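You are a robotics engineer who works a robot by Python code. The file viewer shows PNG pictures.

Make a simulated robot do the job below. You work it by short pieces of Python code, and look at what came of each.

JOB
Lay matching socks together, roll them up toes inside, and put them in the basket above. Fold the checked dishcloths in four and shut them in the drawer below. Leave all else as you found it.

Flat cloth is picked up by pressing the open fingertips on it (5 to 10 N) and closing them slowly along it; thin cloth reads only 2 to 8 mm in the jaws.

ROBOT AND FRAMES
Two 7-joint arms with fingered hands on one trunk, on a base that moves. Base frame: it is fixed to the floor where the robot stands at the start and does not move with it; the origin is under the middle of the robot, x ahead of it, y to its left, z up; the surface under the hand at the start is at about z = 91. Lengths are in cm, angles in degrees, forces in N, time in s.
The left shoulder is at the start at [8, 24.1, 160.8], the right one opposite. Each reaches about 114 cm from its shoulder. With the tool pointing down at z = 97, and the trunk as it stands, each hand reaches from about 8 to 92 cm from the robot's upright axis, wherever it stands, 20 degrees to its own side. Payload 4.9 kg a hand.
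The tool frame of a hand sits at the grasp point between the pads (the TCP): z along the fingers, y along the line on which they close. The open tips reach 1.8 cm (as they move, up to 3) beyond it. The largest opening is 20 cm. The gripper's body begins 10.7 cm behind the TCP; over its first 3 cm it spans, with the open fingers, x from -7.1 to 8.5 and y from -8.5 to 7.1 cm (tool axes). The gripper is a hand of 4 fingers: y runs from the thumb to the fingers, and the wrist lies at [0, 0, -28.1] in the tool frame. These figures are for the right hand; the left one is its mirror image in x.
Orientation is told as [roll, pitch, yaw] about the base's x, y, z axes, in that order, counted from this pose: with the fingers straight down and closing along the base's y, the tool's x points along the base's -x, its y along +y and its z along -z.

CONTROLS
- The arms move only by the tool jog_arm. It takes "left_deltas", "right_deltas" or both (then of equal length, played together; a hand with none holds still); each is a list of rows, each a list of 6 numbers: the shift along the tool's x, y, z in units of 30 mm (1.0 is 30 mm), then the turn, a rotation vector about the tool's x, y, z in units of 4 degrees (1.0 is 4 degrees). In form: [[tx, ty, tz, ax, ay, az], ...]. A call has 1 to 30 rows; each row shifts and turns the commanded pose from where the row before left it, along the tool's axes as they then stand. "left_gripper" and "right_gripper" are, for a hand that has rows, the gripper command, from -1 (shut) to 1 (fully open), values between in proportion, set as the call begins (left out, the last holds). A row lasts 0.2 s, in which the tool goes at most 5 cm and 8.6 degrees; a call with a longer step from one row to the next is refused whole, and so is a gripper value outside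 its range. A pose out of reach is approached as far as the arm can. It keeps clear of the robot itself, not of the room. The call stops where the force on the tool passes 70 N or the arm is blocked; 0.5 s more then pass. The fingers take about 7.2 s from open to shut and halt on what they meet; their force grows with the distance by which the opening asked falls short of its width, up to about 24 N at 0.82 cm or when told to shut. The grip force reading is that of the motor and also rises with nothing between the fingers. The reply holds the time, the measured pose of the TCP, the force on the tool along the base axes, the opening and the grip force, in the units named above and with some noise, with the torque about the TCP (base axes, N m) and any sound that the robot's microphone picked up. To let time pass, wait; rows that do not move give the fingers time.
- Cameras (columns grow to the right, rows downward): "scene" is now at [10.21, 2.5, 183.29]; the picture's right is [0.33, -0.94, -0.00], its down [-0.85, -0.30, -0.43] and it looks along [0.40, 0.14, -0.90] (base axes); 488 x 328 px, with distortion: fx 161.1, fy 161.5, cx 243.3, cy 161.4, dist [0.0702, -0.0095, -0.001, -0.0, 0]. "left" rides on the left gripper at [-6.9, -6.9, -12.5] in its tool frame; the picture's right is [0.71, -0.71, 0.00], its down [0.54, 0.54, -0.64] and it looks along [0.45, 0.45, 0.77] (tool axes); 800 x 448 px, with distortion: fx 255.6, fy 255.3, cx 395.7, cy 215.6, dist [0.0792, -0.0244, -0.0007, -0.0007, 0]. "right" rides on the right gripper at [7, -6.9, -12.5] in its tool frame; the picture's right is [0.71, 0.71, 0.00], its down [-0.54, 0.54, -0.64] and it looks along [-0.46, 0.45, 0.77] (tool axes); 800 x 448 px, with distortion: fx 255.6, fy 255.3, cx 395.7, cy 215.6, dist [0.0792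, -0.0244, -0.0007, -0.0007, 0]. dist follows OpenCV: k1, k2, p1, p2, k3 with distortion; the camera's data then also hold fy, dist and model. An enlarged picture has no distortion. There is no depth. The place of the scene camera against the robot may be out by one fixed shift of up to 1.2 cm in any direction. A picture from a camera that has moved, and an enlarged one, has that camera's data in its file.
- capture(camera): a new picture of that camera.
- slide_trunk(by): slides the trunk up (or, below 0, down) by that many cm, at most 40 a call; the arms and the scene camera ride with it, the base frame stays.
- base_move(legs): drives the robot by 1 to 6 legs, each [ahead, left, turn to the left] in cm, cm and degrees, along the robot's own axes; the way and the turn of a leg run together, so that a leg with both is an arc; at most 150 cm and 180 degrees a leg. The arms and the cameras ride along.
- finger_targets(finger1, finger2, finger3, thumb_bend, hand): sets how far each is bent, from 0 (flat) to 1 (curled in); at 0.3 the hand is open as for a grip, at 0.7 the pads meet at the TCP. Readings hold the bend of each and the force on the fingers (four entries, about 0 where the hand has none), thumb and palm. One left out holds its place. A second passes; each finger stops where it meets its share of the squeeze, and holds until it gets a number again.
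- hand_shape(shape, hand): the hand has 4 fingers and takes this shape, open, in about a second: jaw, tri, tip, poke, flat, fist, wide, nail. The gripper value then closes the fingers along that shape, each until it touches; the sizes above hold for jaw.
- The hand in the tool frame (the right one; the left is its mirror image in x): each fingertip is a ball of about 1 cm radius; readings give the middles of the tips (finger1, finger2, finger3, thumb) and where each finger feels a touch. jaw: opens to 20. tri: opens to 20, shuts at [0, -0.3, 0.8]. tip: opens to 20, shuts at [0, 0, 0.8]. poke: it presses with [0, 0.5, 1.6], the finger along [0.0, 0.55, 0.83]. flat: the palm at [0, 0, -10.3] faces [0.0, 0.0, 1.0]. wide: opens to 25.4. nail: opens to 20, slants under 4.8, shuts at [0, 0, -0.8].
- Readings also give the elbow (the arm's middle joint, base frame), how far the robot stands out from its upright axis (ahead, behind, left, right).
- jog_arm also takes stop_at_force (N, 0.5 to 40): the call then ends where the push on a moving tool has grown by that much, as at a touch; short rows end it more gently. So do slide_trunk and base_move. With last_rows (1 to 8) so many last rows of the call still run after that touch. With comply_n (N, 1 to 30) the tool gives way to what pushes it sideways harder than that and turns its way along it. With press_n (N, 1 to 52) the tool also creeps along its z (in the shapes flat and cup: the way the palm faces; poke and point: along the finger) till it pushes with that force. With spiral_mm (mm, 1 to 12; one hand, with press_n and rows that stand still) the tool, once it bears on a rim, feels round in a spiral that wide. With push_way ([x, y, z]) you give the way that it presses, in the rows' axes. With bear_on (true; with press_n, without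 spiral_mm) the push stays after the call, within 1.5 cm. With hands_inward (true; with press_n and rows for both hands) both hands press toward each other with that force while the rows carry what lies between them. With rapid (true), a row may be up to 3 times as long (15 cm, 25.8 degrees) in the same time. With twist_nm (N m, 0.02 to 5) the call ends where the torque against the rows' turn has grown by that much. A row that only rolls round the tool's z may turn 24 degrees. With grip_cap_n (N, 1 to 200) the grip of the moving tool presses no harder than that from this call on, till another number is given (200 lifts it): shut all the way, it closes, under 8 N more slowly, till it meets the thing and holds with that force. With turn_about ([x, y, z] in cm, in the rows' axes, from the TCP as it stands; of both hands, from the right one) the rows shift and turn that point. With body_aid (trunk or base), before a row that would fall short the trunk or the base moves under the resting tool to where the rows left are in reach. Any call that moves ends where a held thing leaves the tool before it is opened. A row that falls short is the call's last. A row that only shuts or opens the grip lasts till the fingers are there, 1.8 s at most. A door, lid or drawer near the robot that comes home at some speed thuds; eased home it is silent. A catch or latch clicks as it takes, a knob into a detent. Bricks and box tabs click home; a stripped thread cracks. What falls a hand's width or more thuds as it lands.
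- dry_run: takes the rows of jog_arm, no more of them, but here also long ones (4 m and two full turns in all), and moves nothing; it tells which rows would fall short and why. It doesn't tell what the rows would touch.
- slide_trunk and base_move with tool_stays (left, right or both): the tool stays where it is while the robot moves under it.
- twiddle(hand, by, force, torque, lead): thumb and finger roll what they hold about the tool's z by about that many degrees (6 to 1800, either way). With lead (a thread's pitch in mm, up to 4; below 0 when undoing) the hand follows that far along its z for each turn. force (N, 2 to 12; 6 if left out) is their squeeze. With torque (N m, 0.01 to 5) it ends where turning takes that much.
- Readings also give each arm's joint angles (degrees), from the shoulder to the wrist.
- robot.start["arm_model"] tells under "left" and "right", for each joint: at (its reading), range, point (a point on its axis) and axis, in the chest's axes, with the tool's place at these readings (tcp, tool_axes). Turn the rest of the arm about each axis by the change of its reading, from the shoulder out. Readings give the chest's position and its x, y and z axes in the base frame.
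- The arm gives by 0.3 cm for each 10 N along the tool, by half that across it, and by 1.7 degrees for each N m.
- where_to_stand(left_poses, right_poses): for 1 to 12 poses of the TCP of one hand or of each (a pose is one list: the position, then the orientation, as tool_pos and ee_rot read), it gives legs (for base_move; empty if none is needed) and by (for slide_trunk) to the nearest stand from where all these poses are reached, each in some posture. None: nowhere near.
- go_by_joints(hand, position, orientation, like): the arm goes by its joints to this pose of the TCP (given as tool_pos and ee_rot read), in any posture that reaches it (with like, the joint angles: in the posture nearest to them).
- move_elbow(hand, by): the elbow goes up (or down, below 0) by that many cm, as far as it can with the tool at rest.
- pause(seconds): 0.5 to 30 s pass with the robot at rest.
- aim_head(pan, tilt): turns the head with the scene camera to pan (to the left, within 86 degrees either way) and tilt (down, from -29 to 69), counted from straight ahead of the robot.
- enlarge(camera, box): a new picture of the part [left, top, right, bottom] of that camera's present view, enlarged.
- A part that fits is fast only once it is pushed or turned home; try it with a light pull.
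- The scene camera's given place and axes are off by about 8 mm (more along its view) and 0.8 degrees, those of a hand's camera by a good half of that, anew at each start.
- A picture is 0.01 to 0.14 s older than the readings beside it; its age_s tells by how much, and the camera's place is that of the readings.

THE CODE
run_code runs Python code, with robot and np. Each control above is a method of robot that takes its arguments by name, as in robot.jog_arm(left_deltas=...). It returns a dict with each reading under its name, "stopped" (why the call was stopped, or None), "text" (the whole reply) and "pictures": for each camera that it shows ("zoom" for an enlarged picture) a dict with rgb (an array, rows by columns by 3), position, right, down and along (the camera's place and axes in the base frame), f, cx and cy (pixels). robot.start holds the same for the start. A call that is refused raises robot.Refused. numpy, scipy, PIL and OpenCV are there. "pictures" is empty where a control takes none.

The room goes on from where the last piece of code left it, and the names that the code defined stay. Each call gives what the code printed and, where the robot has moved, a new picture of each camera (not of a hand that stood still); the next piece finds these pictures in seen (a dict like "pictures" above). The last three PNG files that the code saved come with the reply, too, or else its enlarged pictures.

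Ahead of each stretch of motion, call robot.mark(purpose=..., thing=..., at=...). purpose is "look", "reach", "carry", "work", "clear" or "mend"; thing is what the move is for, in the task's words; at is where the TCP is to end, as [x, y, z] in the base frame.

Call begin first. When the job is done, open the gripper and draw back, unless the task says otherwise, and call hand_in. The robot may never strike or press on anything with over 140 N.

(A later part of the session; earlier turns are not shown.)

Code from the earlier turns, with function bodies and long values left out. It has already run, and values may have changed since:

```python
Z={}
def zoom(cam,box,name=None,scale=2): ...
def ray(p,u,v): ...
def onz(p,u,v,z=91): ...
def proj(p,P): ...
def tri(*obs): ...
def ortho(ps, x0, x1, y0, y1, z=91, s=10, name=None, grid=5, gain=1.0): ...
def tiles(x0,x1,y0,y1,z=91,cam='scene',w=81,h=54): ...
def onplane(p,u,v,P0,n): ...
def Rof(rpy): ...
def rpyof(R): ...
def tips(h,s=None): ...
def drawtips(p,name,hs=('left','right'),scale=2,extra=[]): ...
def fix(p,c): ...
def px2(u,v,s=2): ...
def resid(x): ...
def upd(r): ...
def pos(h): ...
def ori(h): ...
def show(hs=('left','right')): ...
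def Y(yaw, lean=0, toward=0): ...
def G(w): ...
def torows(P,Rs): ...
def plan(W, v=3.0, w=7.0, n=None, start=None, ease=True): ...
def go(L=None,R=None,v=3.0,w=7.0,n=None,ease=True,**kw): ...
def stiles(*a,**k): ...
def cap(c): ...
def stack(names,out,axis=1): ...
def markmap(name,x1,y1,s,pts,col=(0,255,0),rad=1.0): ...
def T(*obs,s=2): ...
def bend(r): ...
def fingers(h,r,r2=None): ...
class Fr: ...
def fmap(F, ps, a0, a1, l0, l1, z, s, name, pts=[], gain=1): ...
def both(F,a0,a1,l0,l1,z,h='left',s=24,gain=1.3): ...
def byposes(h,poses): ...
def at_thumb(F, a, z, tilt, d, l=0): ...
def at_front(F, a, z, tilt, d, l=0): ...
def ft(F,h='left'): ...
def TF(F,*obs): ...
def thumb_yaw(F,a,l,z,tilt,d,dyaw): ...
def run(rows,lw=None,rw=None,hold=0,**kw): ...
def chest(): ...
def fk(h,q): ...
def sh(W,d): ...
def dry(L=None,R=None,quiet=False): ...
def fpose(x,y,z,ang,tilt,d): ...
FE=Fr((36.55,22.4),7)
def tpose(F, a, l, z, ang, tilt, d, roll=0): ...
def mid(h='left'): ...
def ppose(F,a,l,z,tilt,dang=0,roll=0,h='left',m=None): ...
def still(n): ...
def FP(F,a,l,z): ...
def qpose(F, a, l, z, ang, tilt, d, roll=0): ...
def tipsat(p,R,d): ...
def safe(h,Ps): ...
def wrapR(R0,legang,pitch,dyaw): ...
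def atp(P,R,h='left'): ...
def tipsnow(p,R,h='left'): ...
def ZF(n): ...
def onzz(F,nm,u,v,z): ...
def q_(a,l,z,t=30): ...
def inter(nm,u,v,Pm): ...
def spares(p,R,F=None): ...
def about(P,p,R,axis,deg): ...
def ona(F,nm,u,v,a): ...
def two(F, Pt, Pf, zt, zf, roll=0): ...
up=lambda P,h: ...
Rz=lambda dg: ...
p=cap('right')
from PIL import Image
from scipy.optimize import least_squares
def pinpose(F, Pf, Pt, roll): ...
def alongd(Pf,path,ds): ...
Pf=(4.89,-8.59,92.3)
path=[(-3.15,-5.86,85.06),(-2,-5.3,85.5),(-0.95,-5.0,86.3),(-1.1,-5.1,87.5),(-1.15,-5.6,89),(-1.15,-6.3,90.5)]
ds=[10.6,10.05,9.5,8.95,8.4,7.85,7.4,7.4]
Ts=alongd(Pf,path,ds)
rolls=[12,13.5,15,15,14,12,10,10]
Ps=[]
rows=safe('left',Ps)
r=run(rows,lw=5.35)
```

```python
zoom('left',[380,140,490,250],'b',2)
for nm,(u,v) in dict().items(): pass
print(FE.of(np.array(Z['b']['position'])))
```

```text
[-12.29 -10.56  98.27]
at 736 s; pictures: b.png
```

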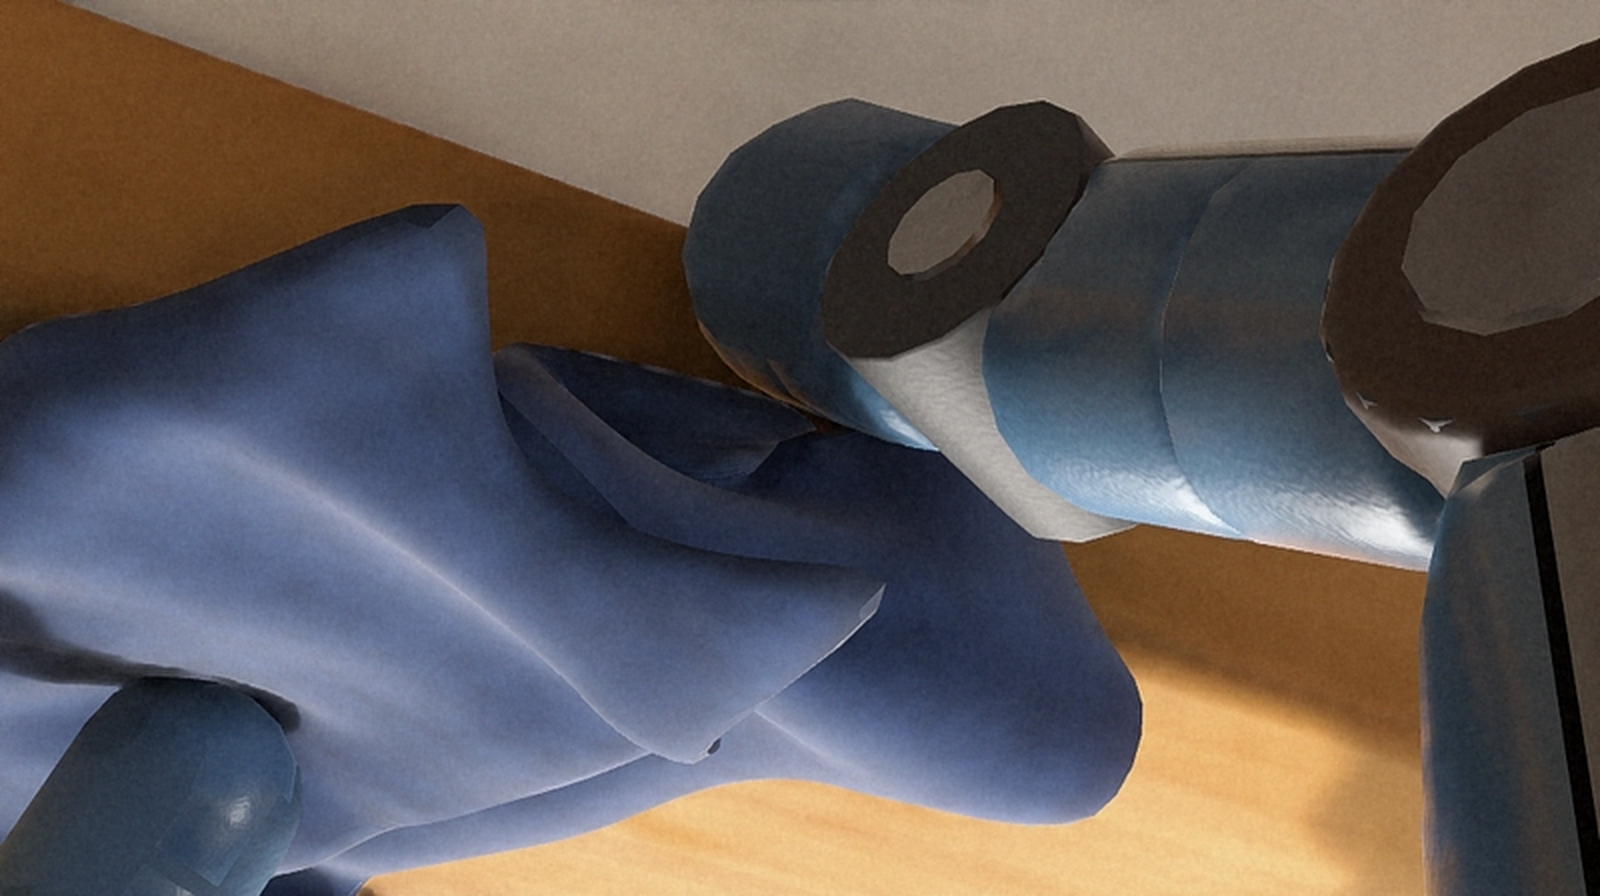

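```python
TT=[(-1.1,-5.9,90.0),(-1.1,-6.15,90.7),(-1.08,-6.35,91.3),(-1.0,-6.5,91.7),(-0.97,-6.6,91.9),(-0.95,-6.6,92.0),(-0.95,-6.6,92.0)]
FF=[(4.85,-8.3,92.7),(4.4,-8.1,93.2),(3.95,-7.9,93.6),(3.5,-7.7,93.9),(3.05,-7.55,94.05),(2.55,-7.4,94.05),(2.07,-7.3,93.96)]
ro=[9,8,7,6,5,4,4]
Ps=[]
for t,f,q in zip(TT,FF,ro):
    ps,d,x=pinpose(FE,f,t,q); Ps.append(ps); print(round(d,2),np.round(x,1),np.round(spares(*ps),1).tolist())
rows=safe('left',Ps)
robot.mark(purpose='work',thing='blue socks: pinch the toes',at=Ps[-1][0].round(1).tolist())
r=run(rows,lw=1.7,hold=1)
show(['left']); print(ft(FE))
zoom('left',[320,100,510,290],'b',2)
```

```text
6.96 [-11.1 -23.1] [[-3.5, -20.8, 91.0], [5.5, 6.6, 95.5]]
6.35 [ -9.1 -23.4] [[-3.2, -21.0, 91.8], [4.8, 6.7, 95.9]]
5.74 [ -7.1 -23.8] [[-3.0, -21.2, 92.6], [4.1, 6.9, 96.1]]
5.15 [ -5.1 -25.4] [[-2.7, -21.3, 93.2], [3.4, 7.1, 96.2]]
4.66 [ -3.7 -27.6] [[-2.6, -21.3, 93.6], [2.8, 7.2, 96.1]]
4.13 [ -3.6 -29.8] [[-2.9, -21.2, 93.8], [2.4, 7.4, 95.9]]
3.67 [ -3.5 -32.4] [[-3.2, -21.2, 93.7], [2.1, 7.5, 95.8]]
max step 0.7371437261924861 4.312067613896063
STOPPED: stopped in row 3 (left hand): the held thing left the tool; the commanded pose is now the measured one
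t 737.1 stopped stopped in row 3 (left hand): the held thing left the tool; the commanded pose is now the measured one
  left p [38.78, 15.52, 92.51] rpy [23.1, 7.8, -98.9] F [-0.9, -1.2, -1.3] w 5.47 g 0.2 ff [0.0, 0.0, 0.0, 0.0, 0.3, 0.1]
     j [43.0, 75.6, -131.4, 124.3, 27.3, -74.6, 92.5] elb [26.6, 50.9, 136.7] tips [[-12.83, 0.0, 0.03], [-0.08, 3.34, 0.57], [13.01, -0.04, -0.13], [0.0, -3.08, 0.59]]
front,rear: [array([ 4.49, -8.18, 93.28]), array([-1.06, -6.16, 90.78])]
None
at 737 s; pictures: scene, left, b.png
```

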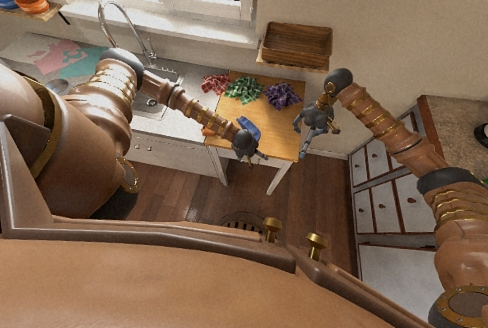

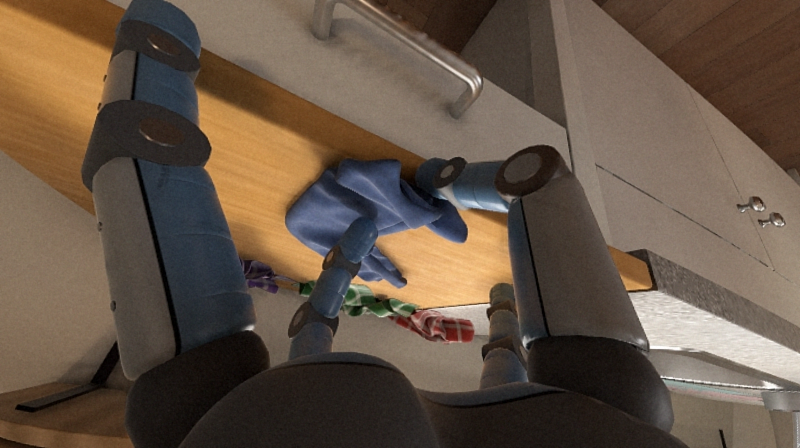

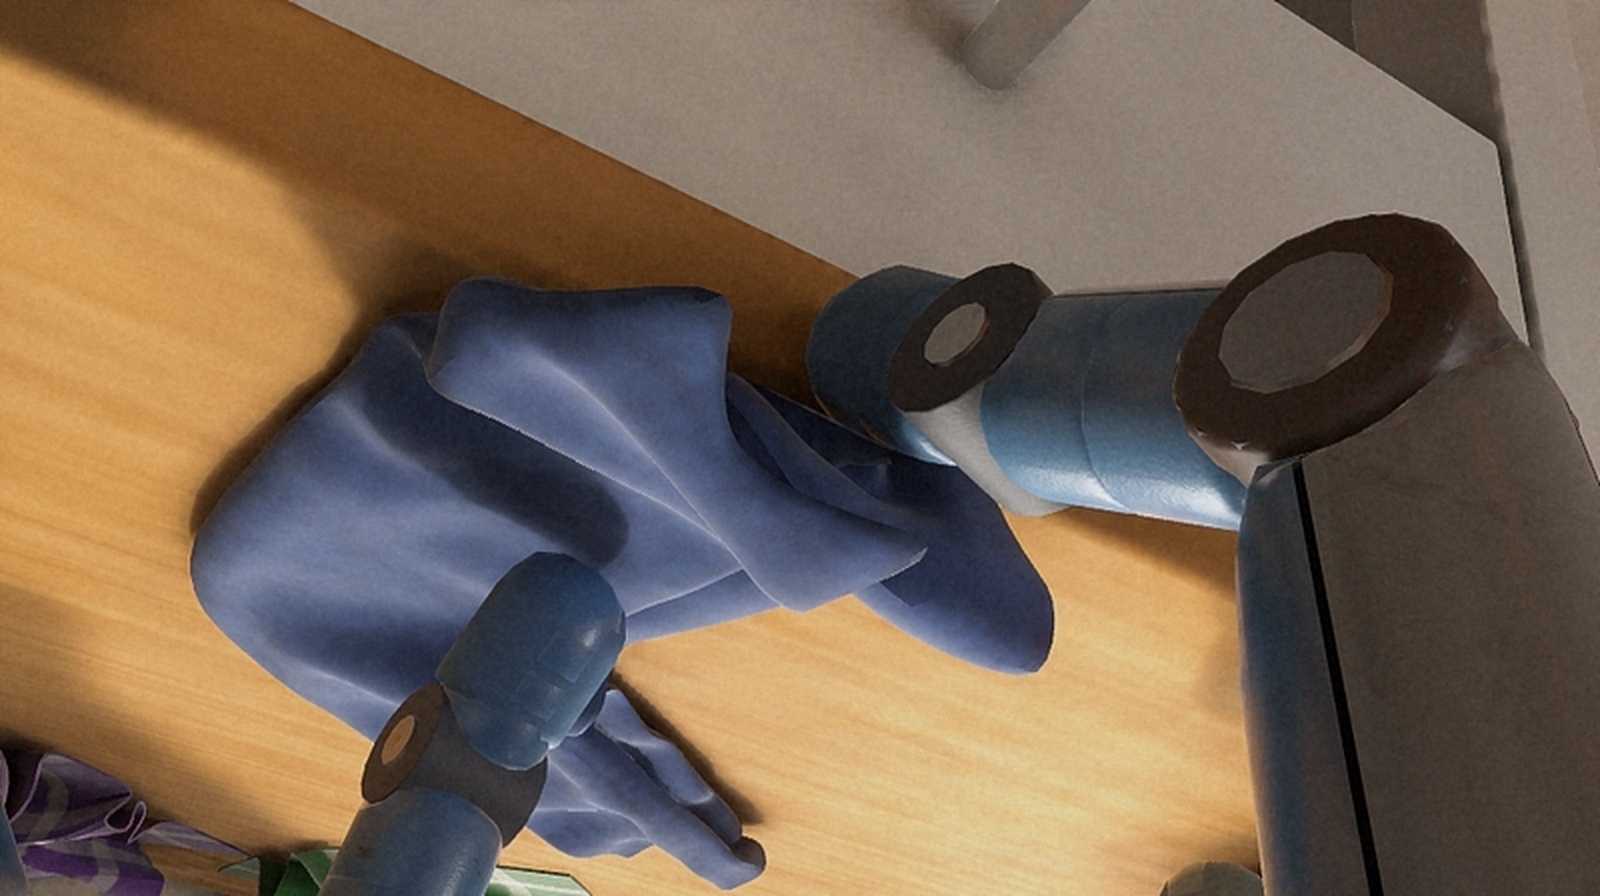

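```python
TT=[(-1.08,-6.4,91.3),(-1.0,-6.6,91.7),(-0.97,-6.7,91.9),(-0.95,-6.7,92.0),(-0.95,-6.7,92.0)]
FF=[(3.95,-7.9,93.6),(3.5,-7.75,93.9),(3.05,-7.6,94.05),(2.55,-7.5,94.05),(2.07,-7.4,93.96)]
ro=[7,6,5,4,4]
Ps=[pinpose(FE,f,t,q)[0] for t,f,q in zip(TT,FF,ro)]
r=run(safe('left',Ps),lw=1.7,hold=1)
show(['left']); print(ft(FE))
zoom('left',[320,100,510,290],'b',2)
```

```text
max step 0.7234016892631389 2.705846814614633
t 741.0 stopped None
  left p [37.56, 15.49, 93.66] rpy [32.4, 4.0, -93.5] F [0.0, -3.1, -0.1] w 1.67 g 0.2 ff [0.1, 0.0, 0.0, 0.0, 0.0, 0.1]
     j [47.3, 72.2, -135.3, 128.9, 12.3, -78.9, 101.6] elb [23.7, 52.7, 134.0] tips [[-14.54, 0.04, -1.31], [0.0, 1.75, 0.86], [14.58, 0.04, -1.28], [0.02, -1.81, 0.83]]
front,rear: [array([ 2.06, -7.35, 93.87]), array([-0.88, -6.65, 91.99])]
None
at 741 s; pictures: scene, left, b.png
```

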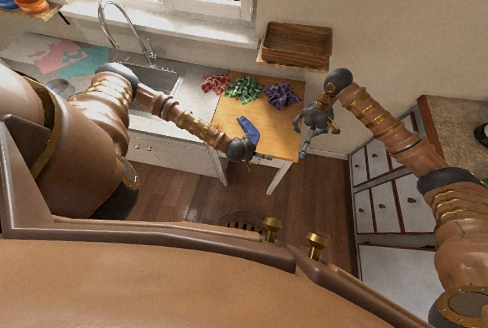

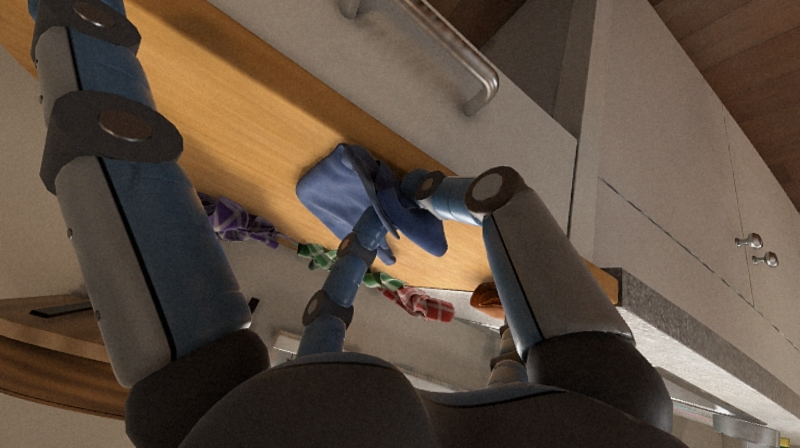

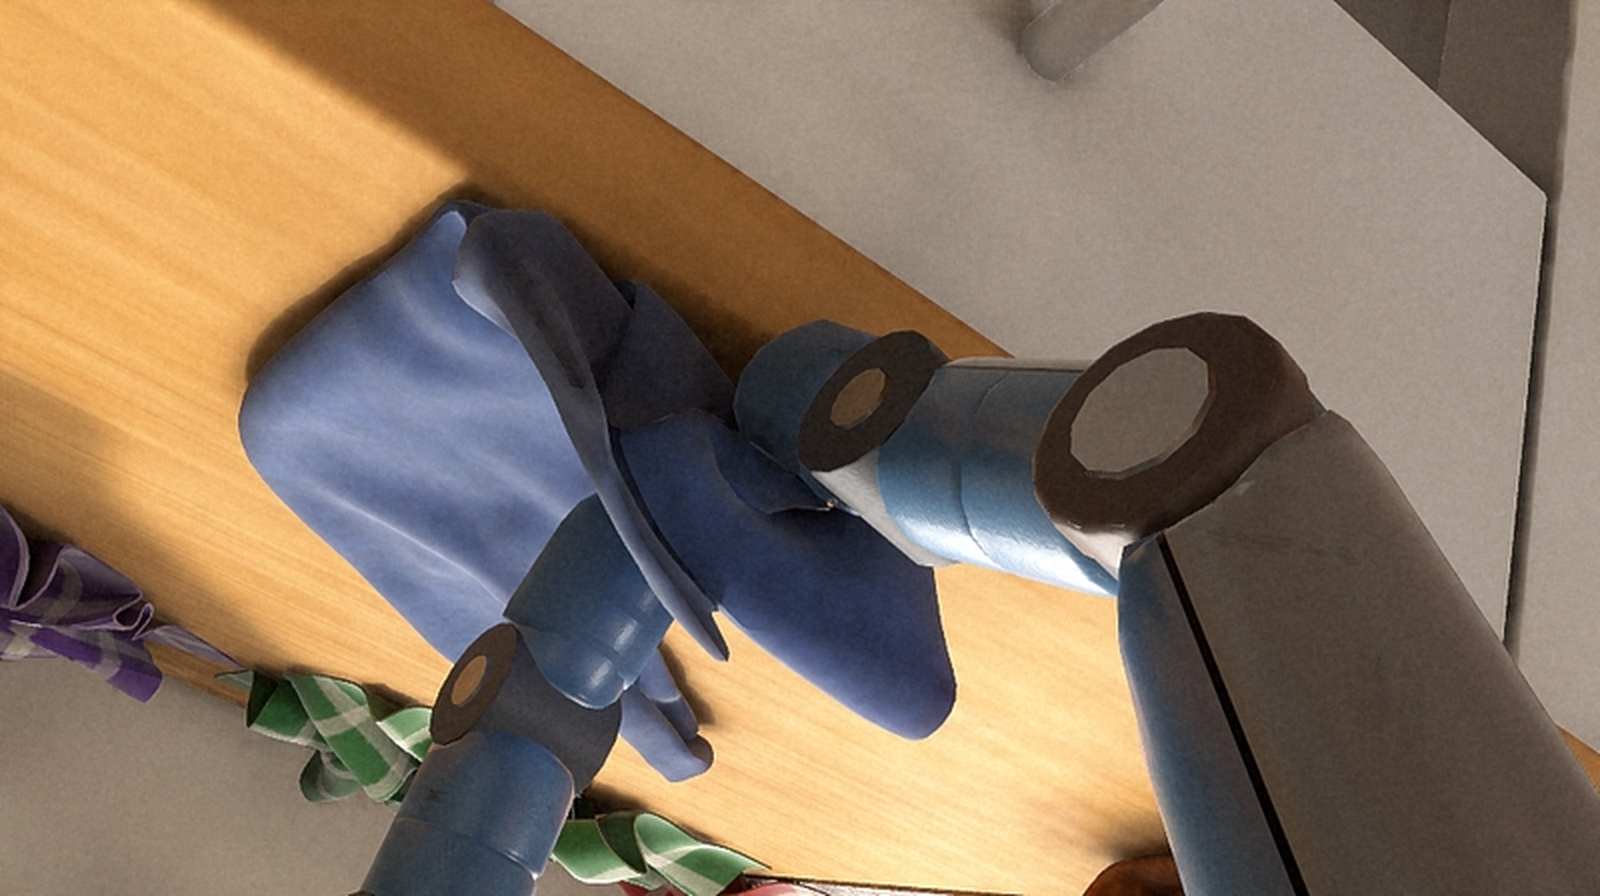

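```python
r=robot.finger_targets(hand='left',finger1=0,finger3=0,finger2=0.73,thumb_bend=0.73); upd(r)
show(['left']); print(ft(FE))
zoom('left',[320,100,510,290],'b',2)
zoom('scene',[222,118,267,162],'a',2)
```

```text
t 742.5 stopped None
  left p [37.56, 15.48, 93.66] rpy [32.4, 4.0, -93.5] F [0.1, -3.4, -0.3] w 13.58 g 0.1 ff [0.1, 0.0, 0.0, 0.1, 0.0, 0.1]
     j [47.3, 72.2, -135.3, 128.9, 12.3, -78.9, 101.5] elb [23.7, 52.7, 134.0] tips [[-14.86, 0.05, -1.62], [0.02, 1.33, 0.8], [14.81, 0.01, -1.52], [0.03, -0.81, 0.62]]
front,rear: [array([ 1.69, -7.26, 93.7 ]), array([-0.17, -6.83, 92.71])]
None
at 744 s; pictures: scene, left, b.png, a.png
```

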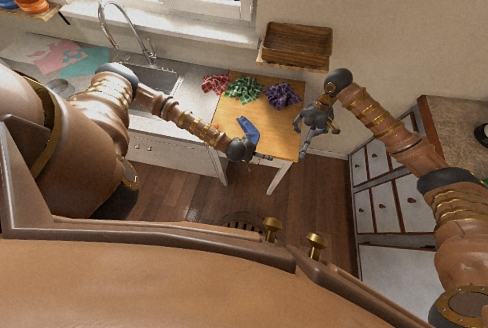

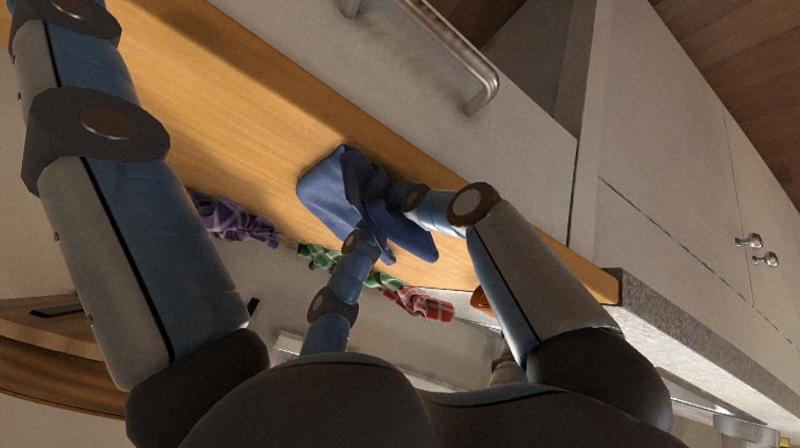

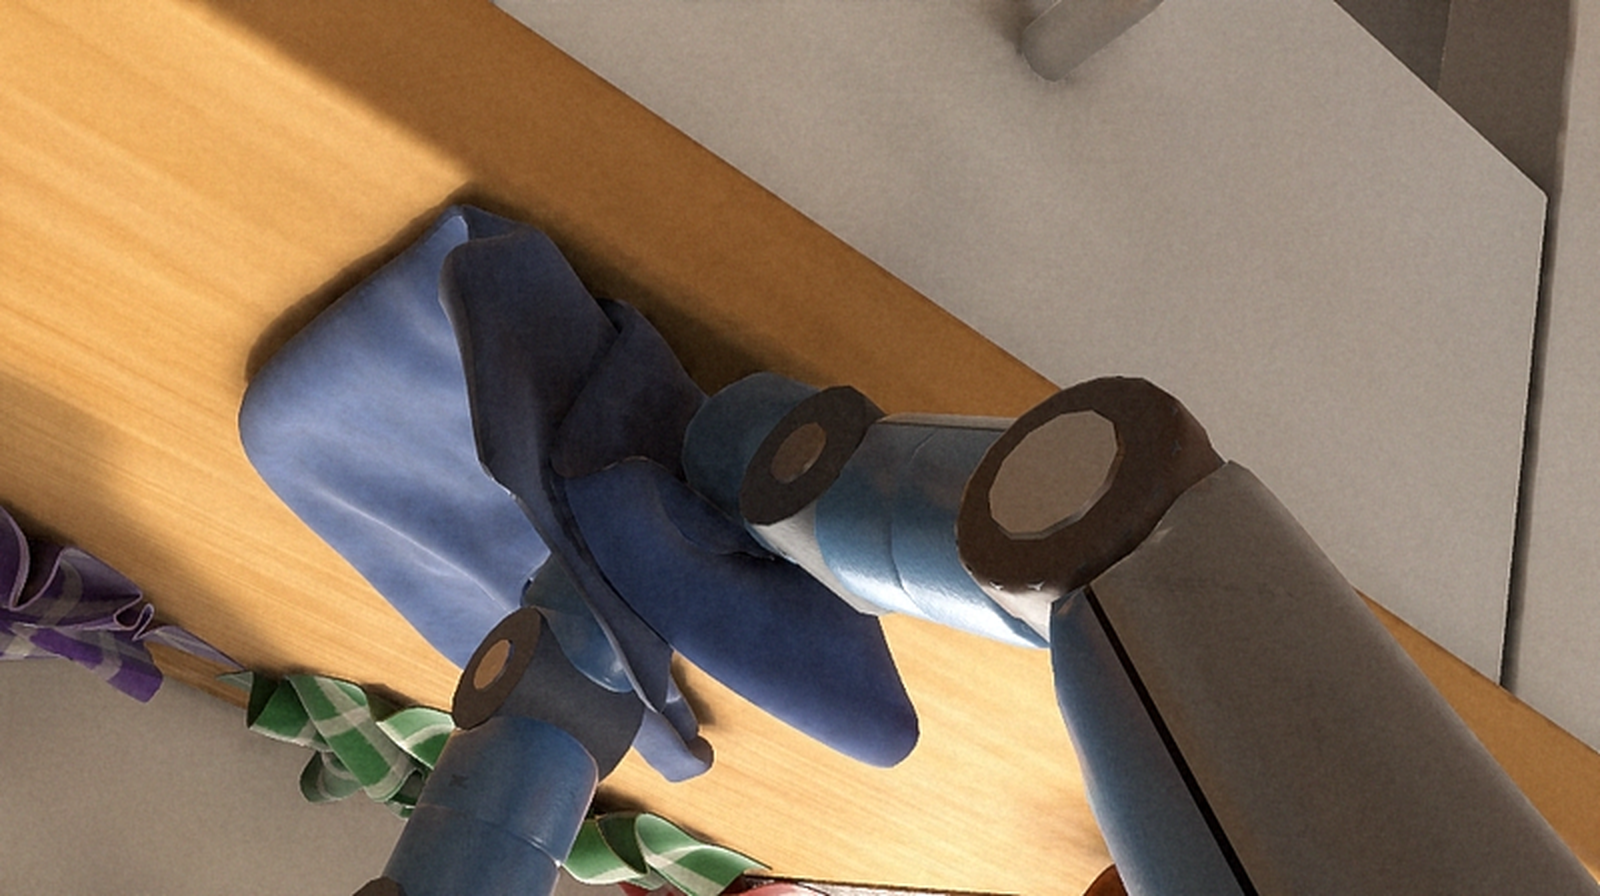

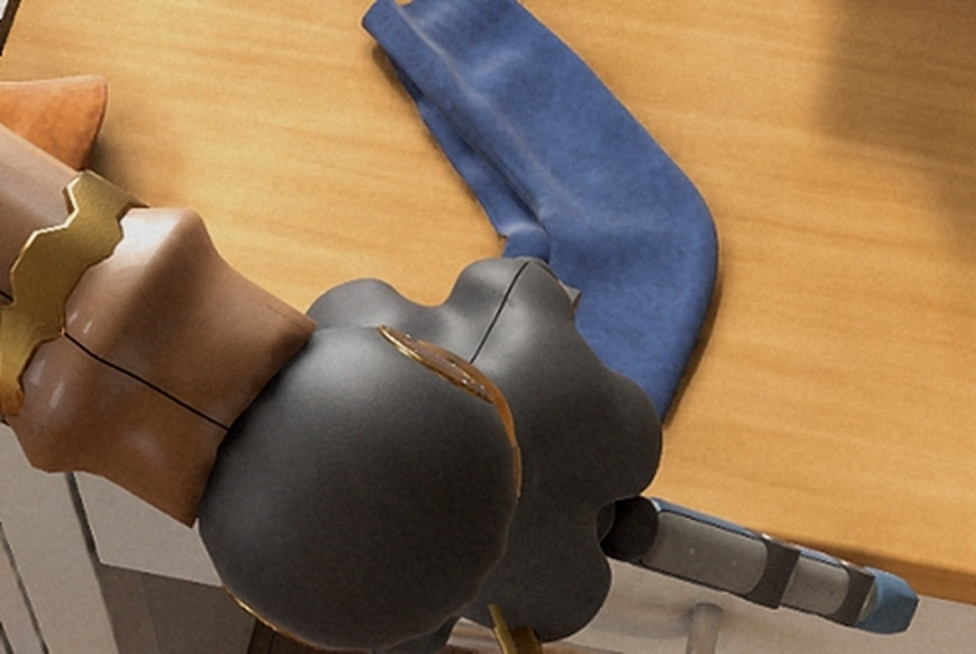

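```python
print(FE.of(pos('left')+ori('left')@mid('left')))
W=[(1.0,-7.1,93.65,-25,-10.3,3.5),(1.35,-7.15,94.0,-17,-10,3),(1.75,-7.2,94.3,-9,-9.7,2.5),(2.25,-7.3,94.5,-1,-9.4,2),(2.8,-7.35,94.6,7,-9,1.5),(3.4,-7.45,94.6,15,-8.7,1),(4.0,-7.5,94.55,23,-8.4,.5),(4.6,-7.6,94.45,30,-8,0),(5.15,-7.65,94.3,37,-8,0),(5.6,-7.7,94.15,44,-8,0)]
Ps=[ppose(FE,*w) for w in W]
for p in Ps[::3]: print(np.round(spares(*p),1).tolist())
rows=safe('left',Ps)
d_=robot.dry_run(left_deltas=rows['left']); print(d_['text'][:200])
robot.mark(purpose='work',thing='blue socks: first half turn, toes onto the feet',at=Ps[-1][0].round(1).tolist())
r=run(rows,hold=1)
show(['left']); print(ft(FE))
zoom('left',[320,100,510,290],'b',2)
zoom('scene',[222,118,267,162],'a',2)
```

```text
[ 0.76 -7.04 93.2 ]
[[-2.7, -21.4, 94.5], [2.5, 7.3, 96.2]]
[[-0.4, -21.7, 96.0], [4.3, 7.0, 97.0]]
[[2.4, -22.1, 96.4], [6.7, 6.8, 96.6]]
[[4.8, -22.4, 95.8], [8.8, 6.6, 95.8]]
max step 0.7128174066709557 8.038132468969268
every row is in reach
left fingertips at the last pose, as now bent (base frame): [[44.1, 0.5, 96.0], [43.6, 15.4, 93.2], [44.5, 30.2, 95.9], [42.3, 15.4, 94.8]]
t 746.9 stopped None
  left p [43.28, 15.4, 94.9] rpy [-44.1, 0.1, -91.2] F [-1.1, -1.1, 2.2] w 13.58 g 0.1 ff [0.1, 0.0, 0.1, 0.1, 0.2, 0.1]
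     j [24.0, 70.8, -110.5, 62.5, 109.4, -97.7, 38.0] elb [33.0, 37.5, 134.4] tips [[-14.86, 0.05, -1.62], [0.02, 1.43, 0.91], [14.81, 0.01, -1.52], [0.04, -0.85, 0.7]]
front,rear: [array([ 6.22, -7.8 , 93.25]), array([ 4.75, -7.57, 94.99])]
None
at 747 s; pictures: scene, left, b.png, a.png
```

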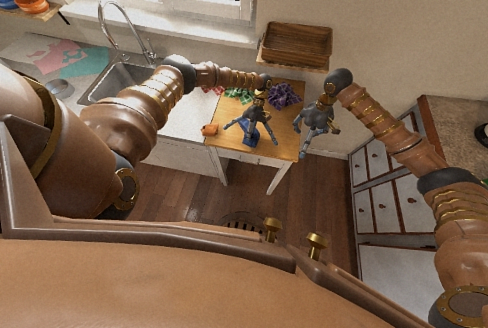

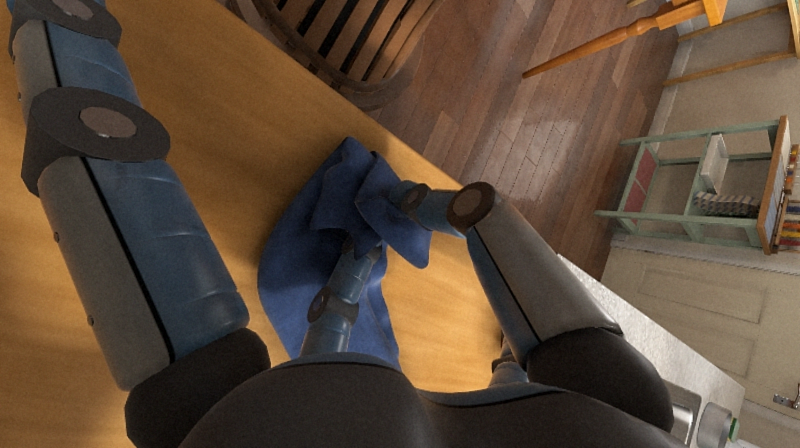

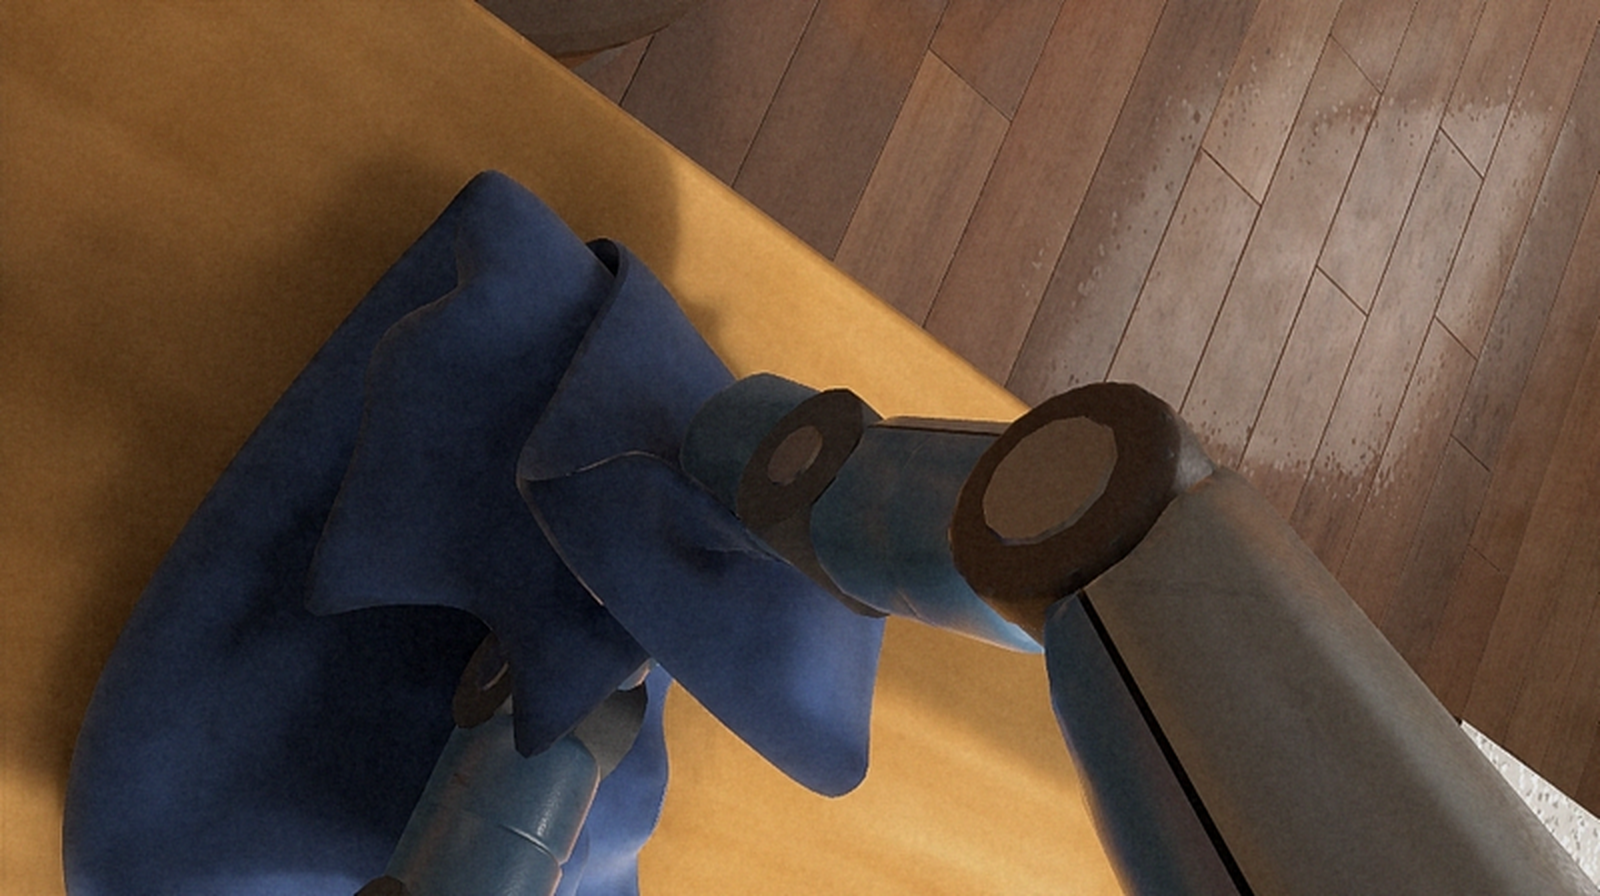

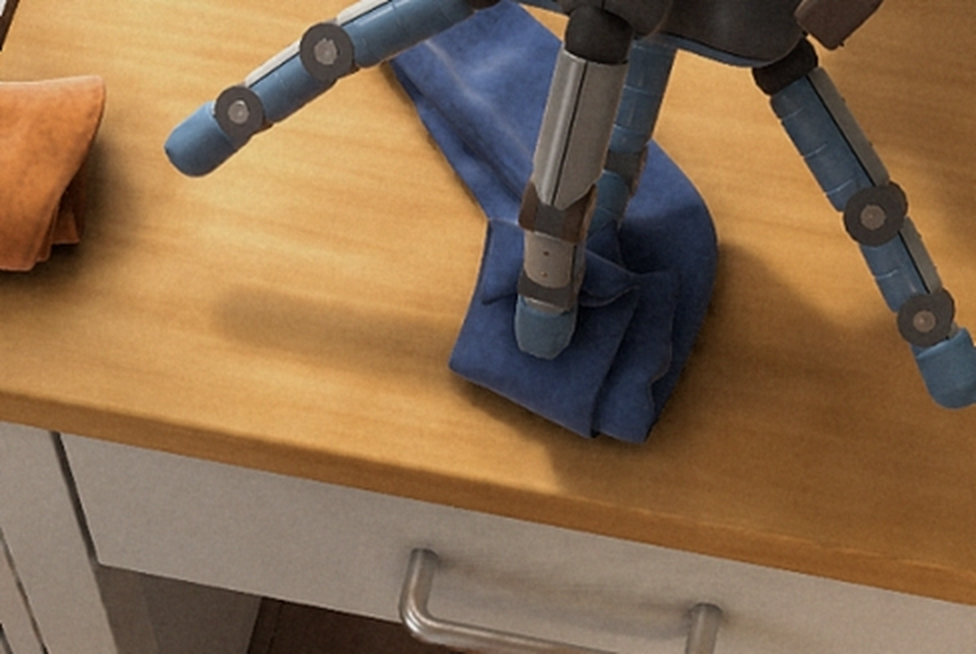

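```python
W=[(4.8,94.95,38,2.6),(4.85,94.85,30,3.1),(4.9,94.65,22,3.6),(4.9,94.35,14,4.15),(4.9,94.0,7,4.7),(4.9,93.7,1,5.25),(4.9,93.5,-4,5.8)]
Ps=[tpose(FE,a,-7.6,z,-1,t,d,0) for a,z,t,d in W]
robot.mark(purpose='work',thing='blue socks: lay the toe flap down',at=Ps[-1][0].round(1).tolist())
r=run(safe('left',Ps),lw=3.9,hold=1)
show(['left']); print(ft(FE))
zoom('left',[290,90,510,310],'b',2)
zoom('scene',[222,118,267,162],'a',2)
```

```text
max step 0.49222046156627974 8.000000000000004
t 749.0 stopped None
  left p [45.19, 15.36, 94.43] rpy [4.0, -0.3, -90.9] F [-0.8, -0.8, 0.8] w 4.03 g 0.1 ff [0.0, 0.0, 0.0, 0.0, 0.0, 0.0]
     j [40.7, 80.9, -120.0, 108.1, 65.9, -63.7, 75.4] elb [28.9, 49.9, 141.3] tips [[-14.68, -0.05, -1.21], [0.06, 2.97, 0.82], [14.66, 0.0, -1.49], [-0.06, -2.85, 0.8]]
front,rear: [array([10.72, -8.4 , 93.82]), array([ 4.95, -7.72, 93.43])]
None
at 749 s; pictures: scene, left, b.png, a.png
```

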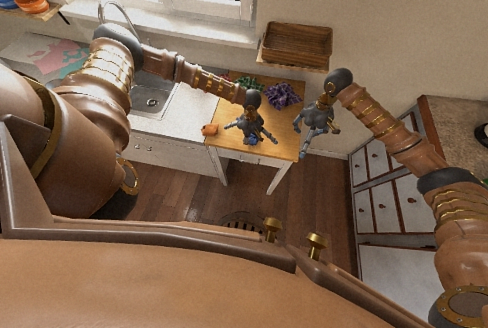

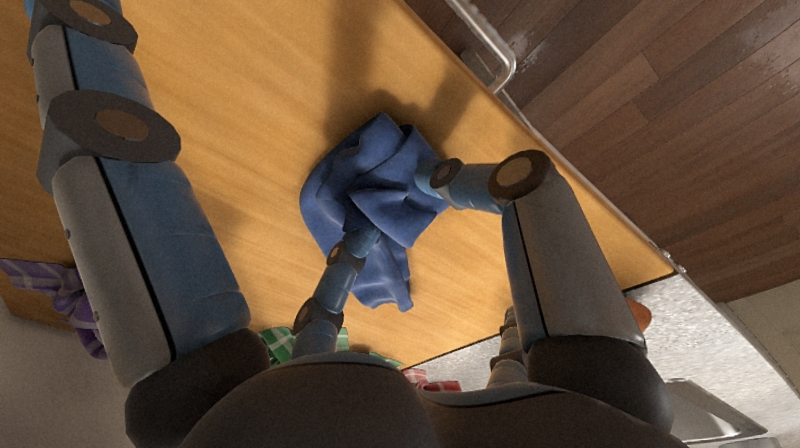

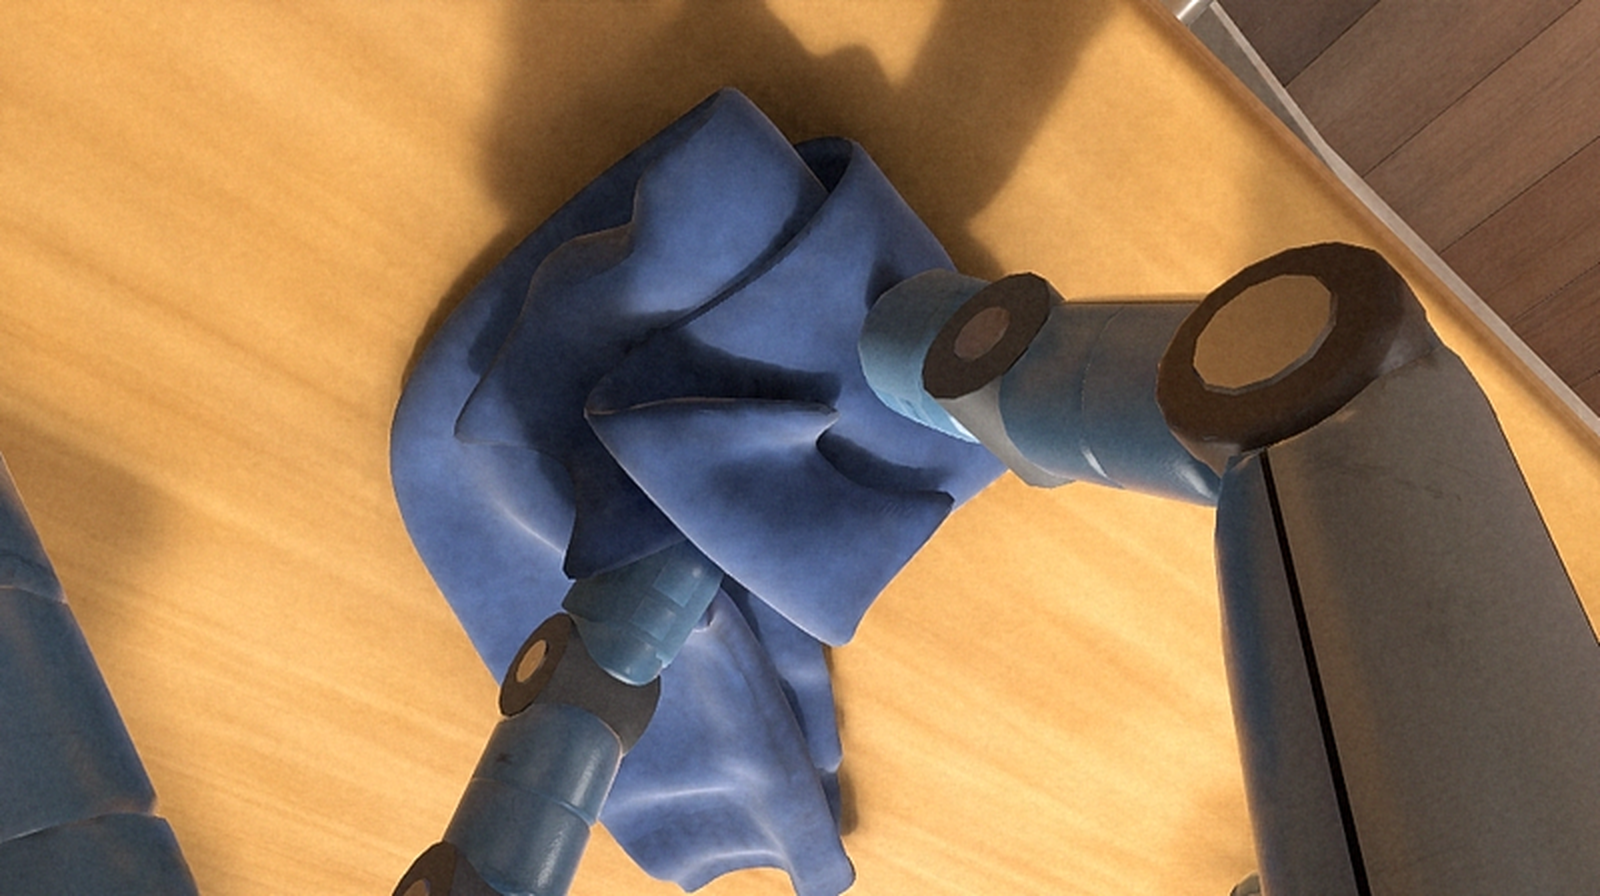

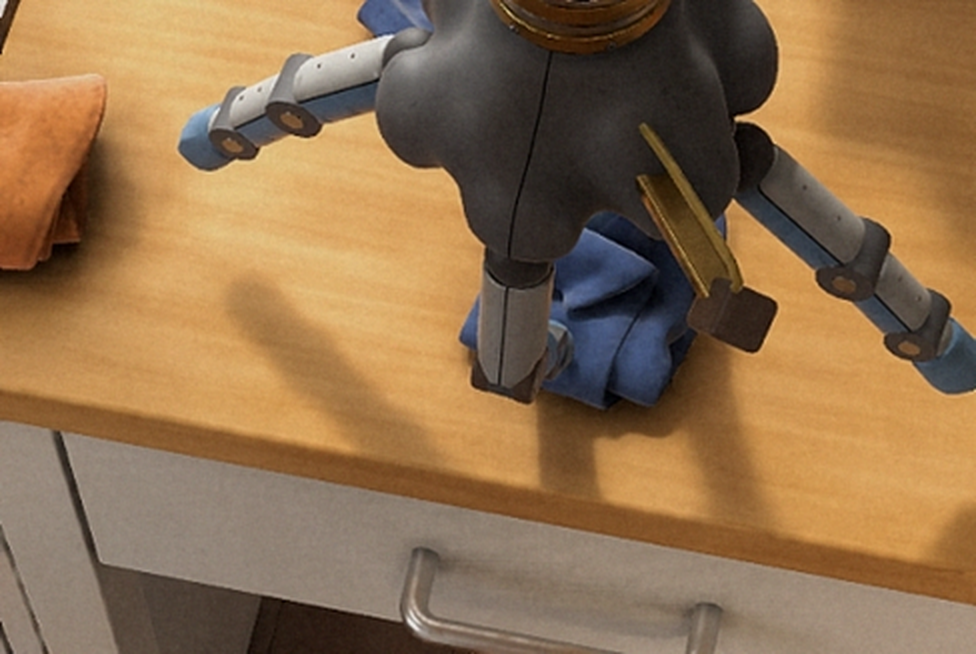

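```python
W=[(4.95,93.0,-7,6.35),(4.95,92.7,-8.5,6.9),(4.95,92.6,-9,7.45),(4.95,92.6,-9,8.0),(4.95,92.6,-9,8.55),(4.95,92.6,-10,9.1)]
Ps=[tpose(FE,a,-7.7,z,-1,t,d,0) for a,z,t,d in W]
r=run(safe('left',Ps),lw=7.1,hold=1)
show(['left']); print(ft(FE))
zoom('left',[290,90,510,310],'b',2)
zoom('scene',[222,118,267,162],'a',2)
```

```text
max step 0.3673463949836151 3.0163564665811764
t 751.0 stopped None
  left p [46.74, 15.31, 94.22] rpy [10.0, 0.3, -90.8] F [-0.3, 0.0, 0.5] w 7.14 g 0.0 ff [0.1, 0.0, 0.1, 0.0, 0.0, 0.1]
     j [41.0, 80.2, -120.8, 109.6, 57.5, -63.5, 80.0] elb [28.7, 50.1, 140.8] tips [[-14.68, -0.05, -1.21], [0.09, 4.53, 0.84], [14.66, 0.0, -1.49], [-0.03, -4.43, 0.74]]
front,rear: [array([13.83, -8.81, 94.18]), array([ 5.05, -7.73, 92.72])]
None
at 751 s; pictures: scene, left, b.png, a.png
```

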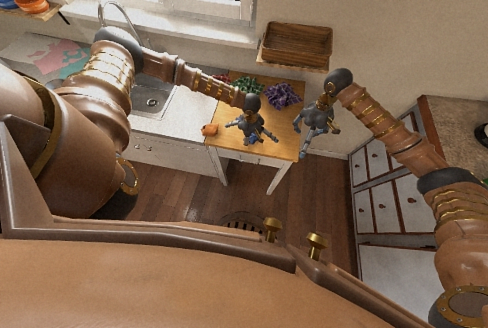

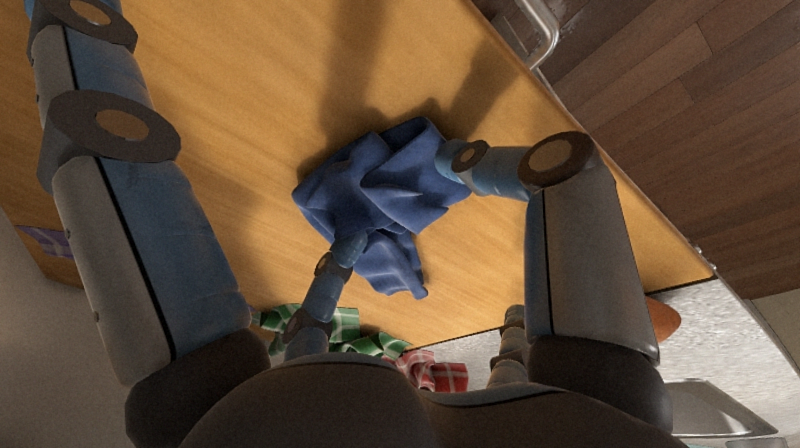

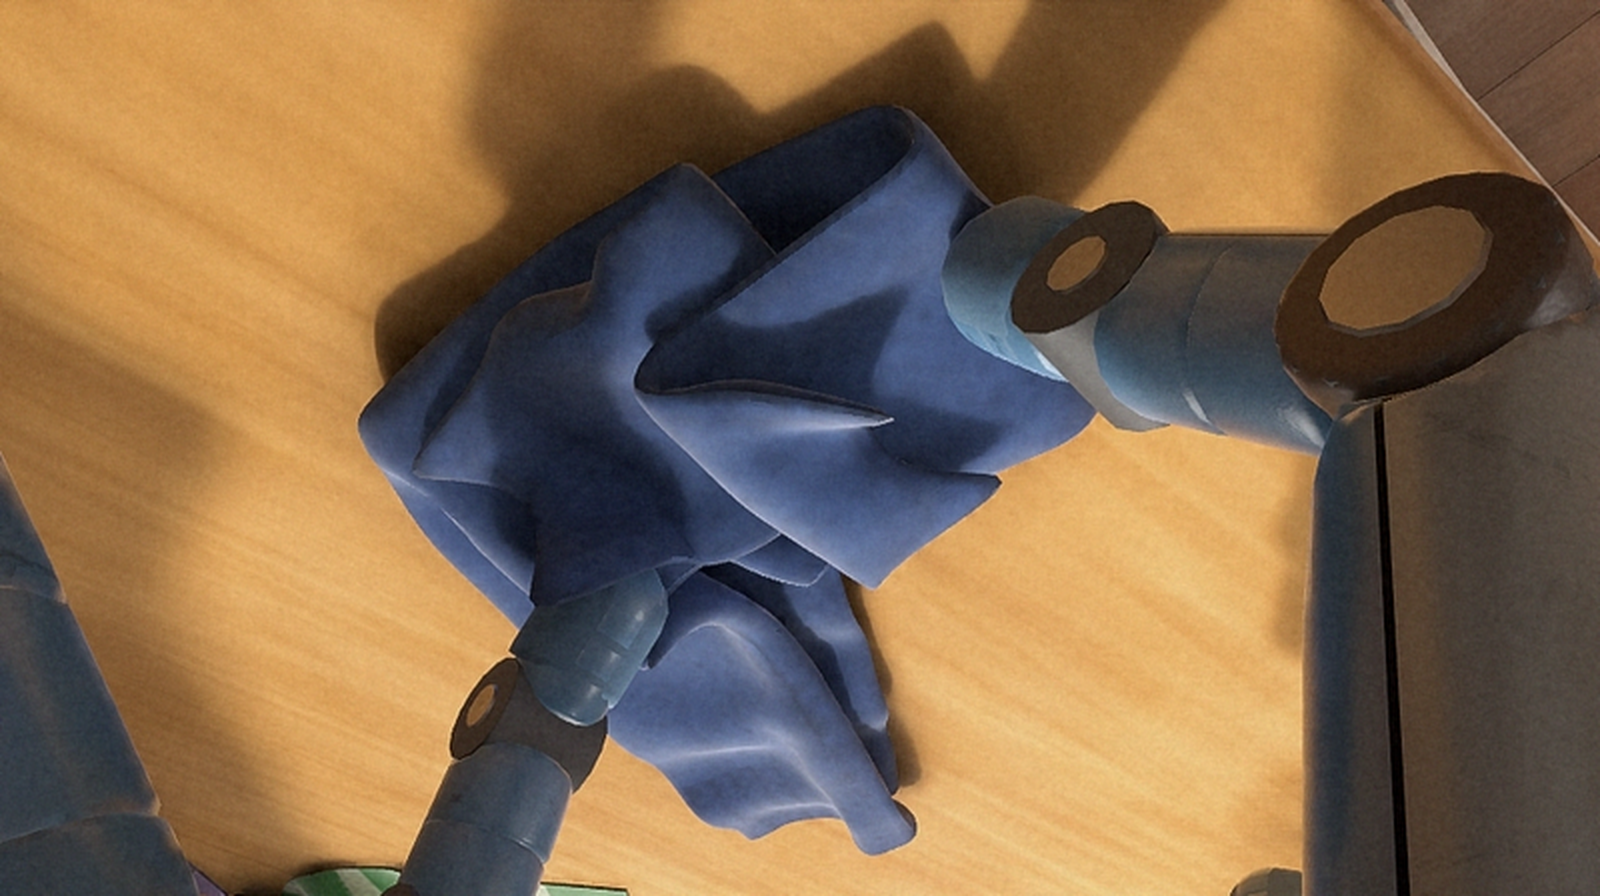

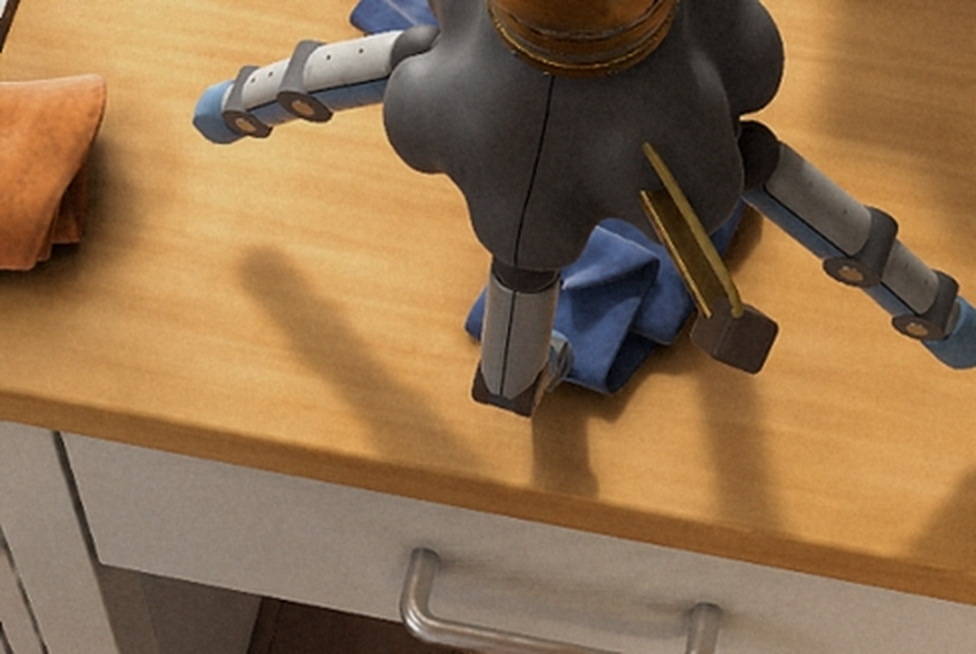

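```python
p=cap('right')
Image.fromarray(p['rgb']).resize((1600,896)).save('r.png')
zoom('right',[470,170,640,330],'c',2)
zoom('left',[300,190,420,310],'b',2)
```

```text
at 751 s; pictures: r.png, c.png, b.png
```

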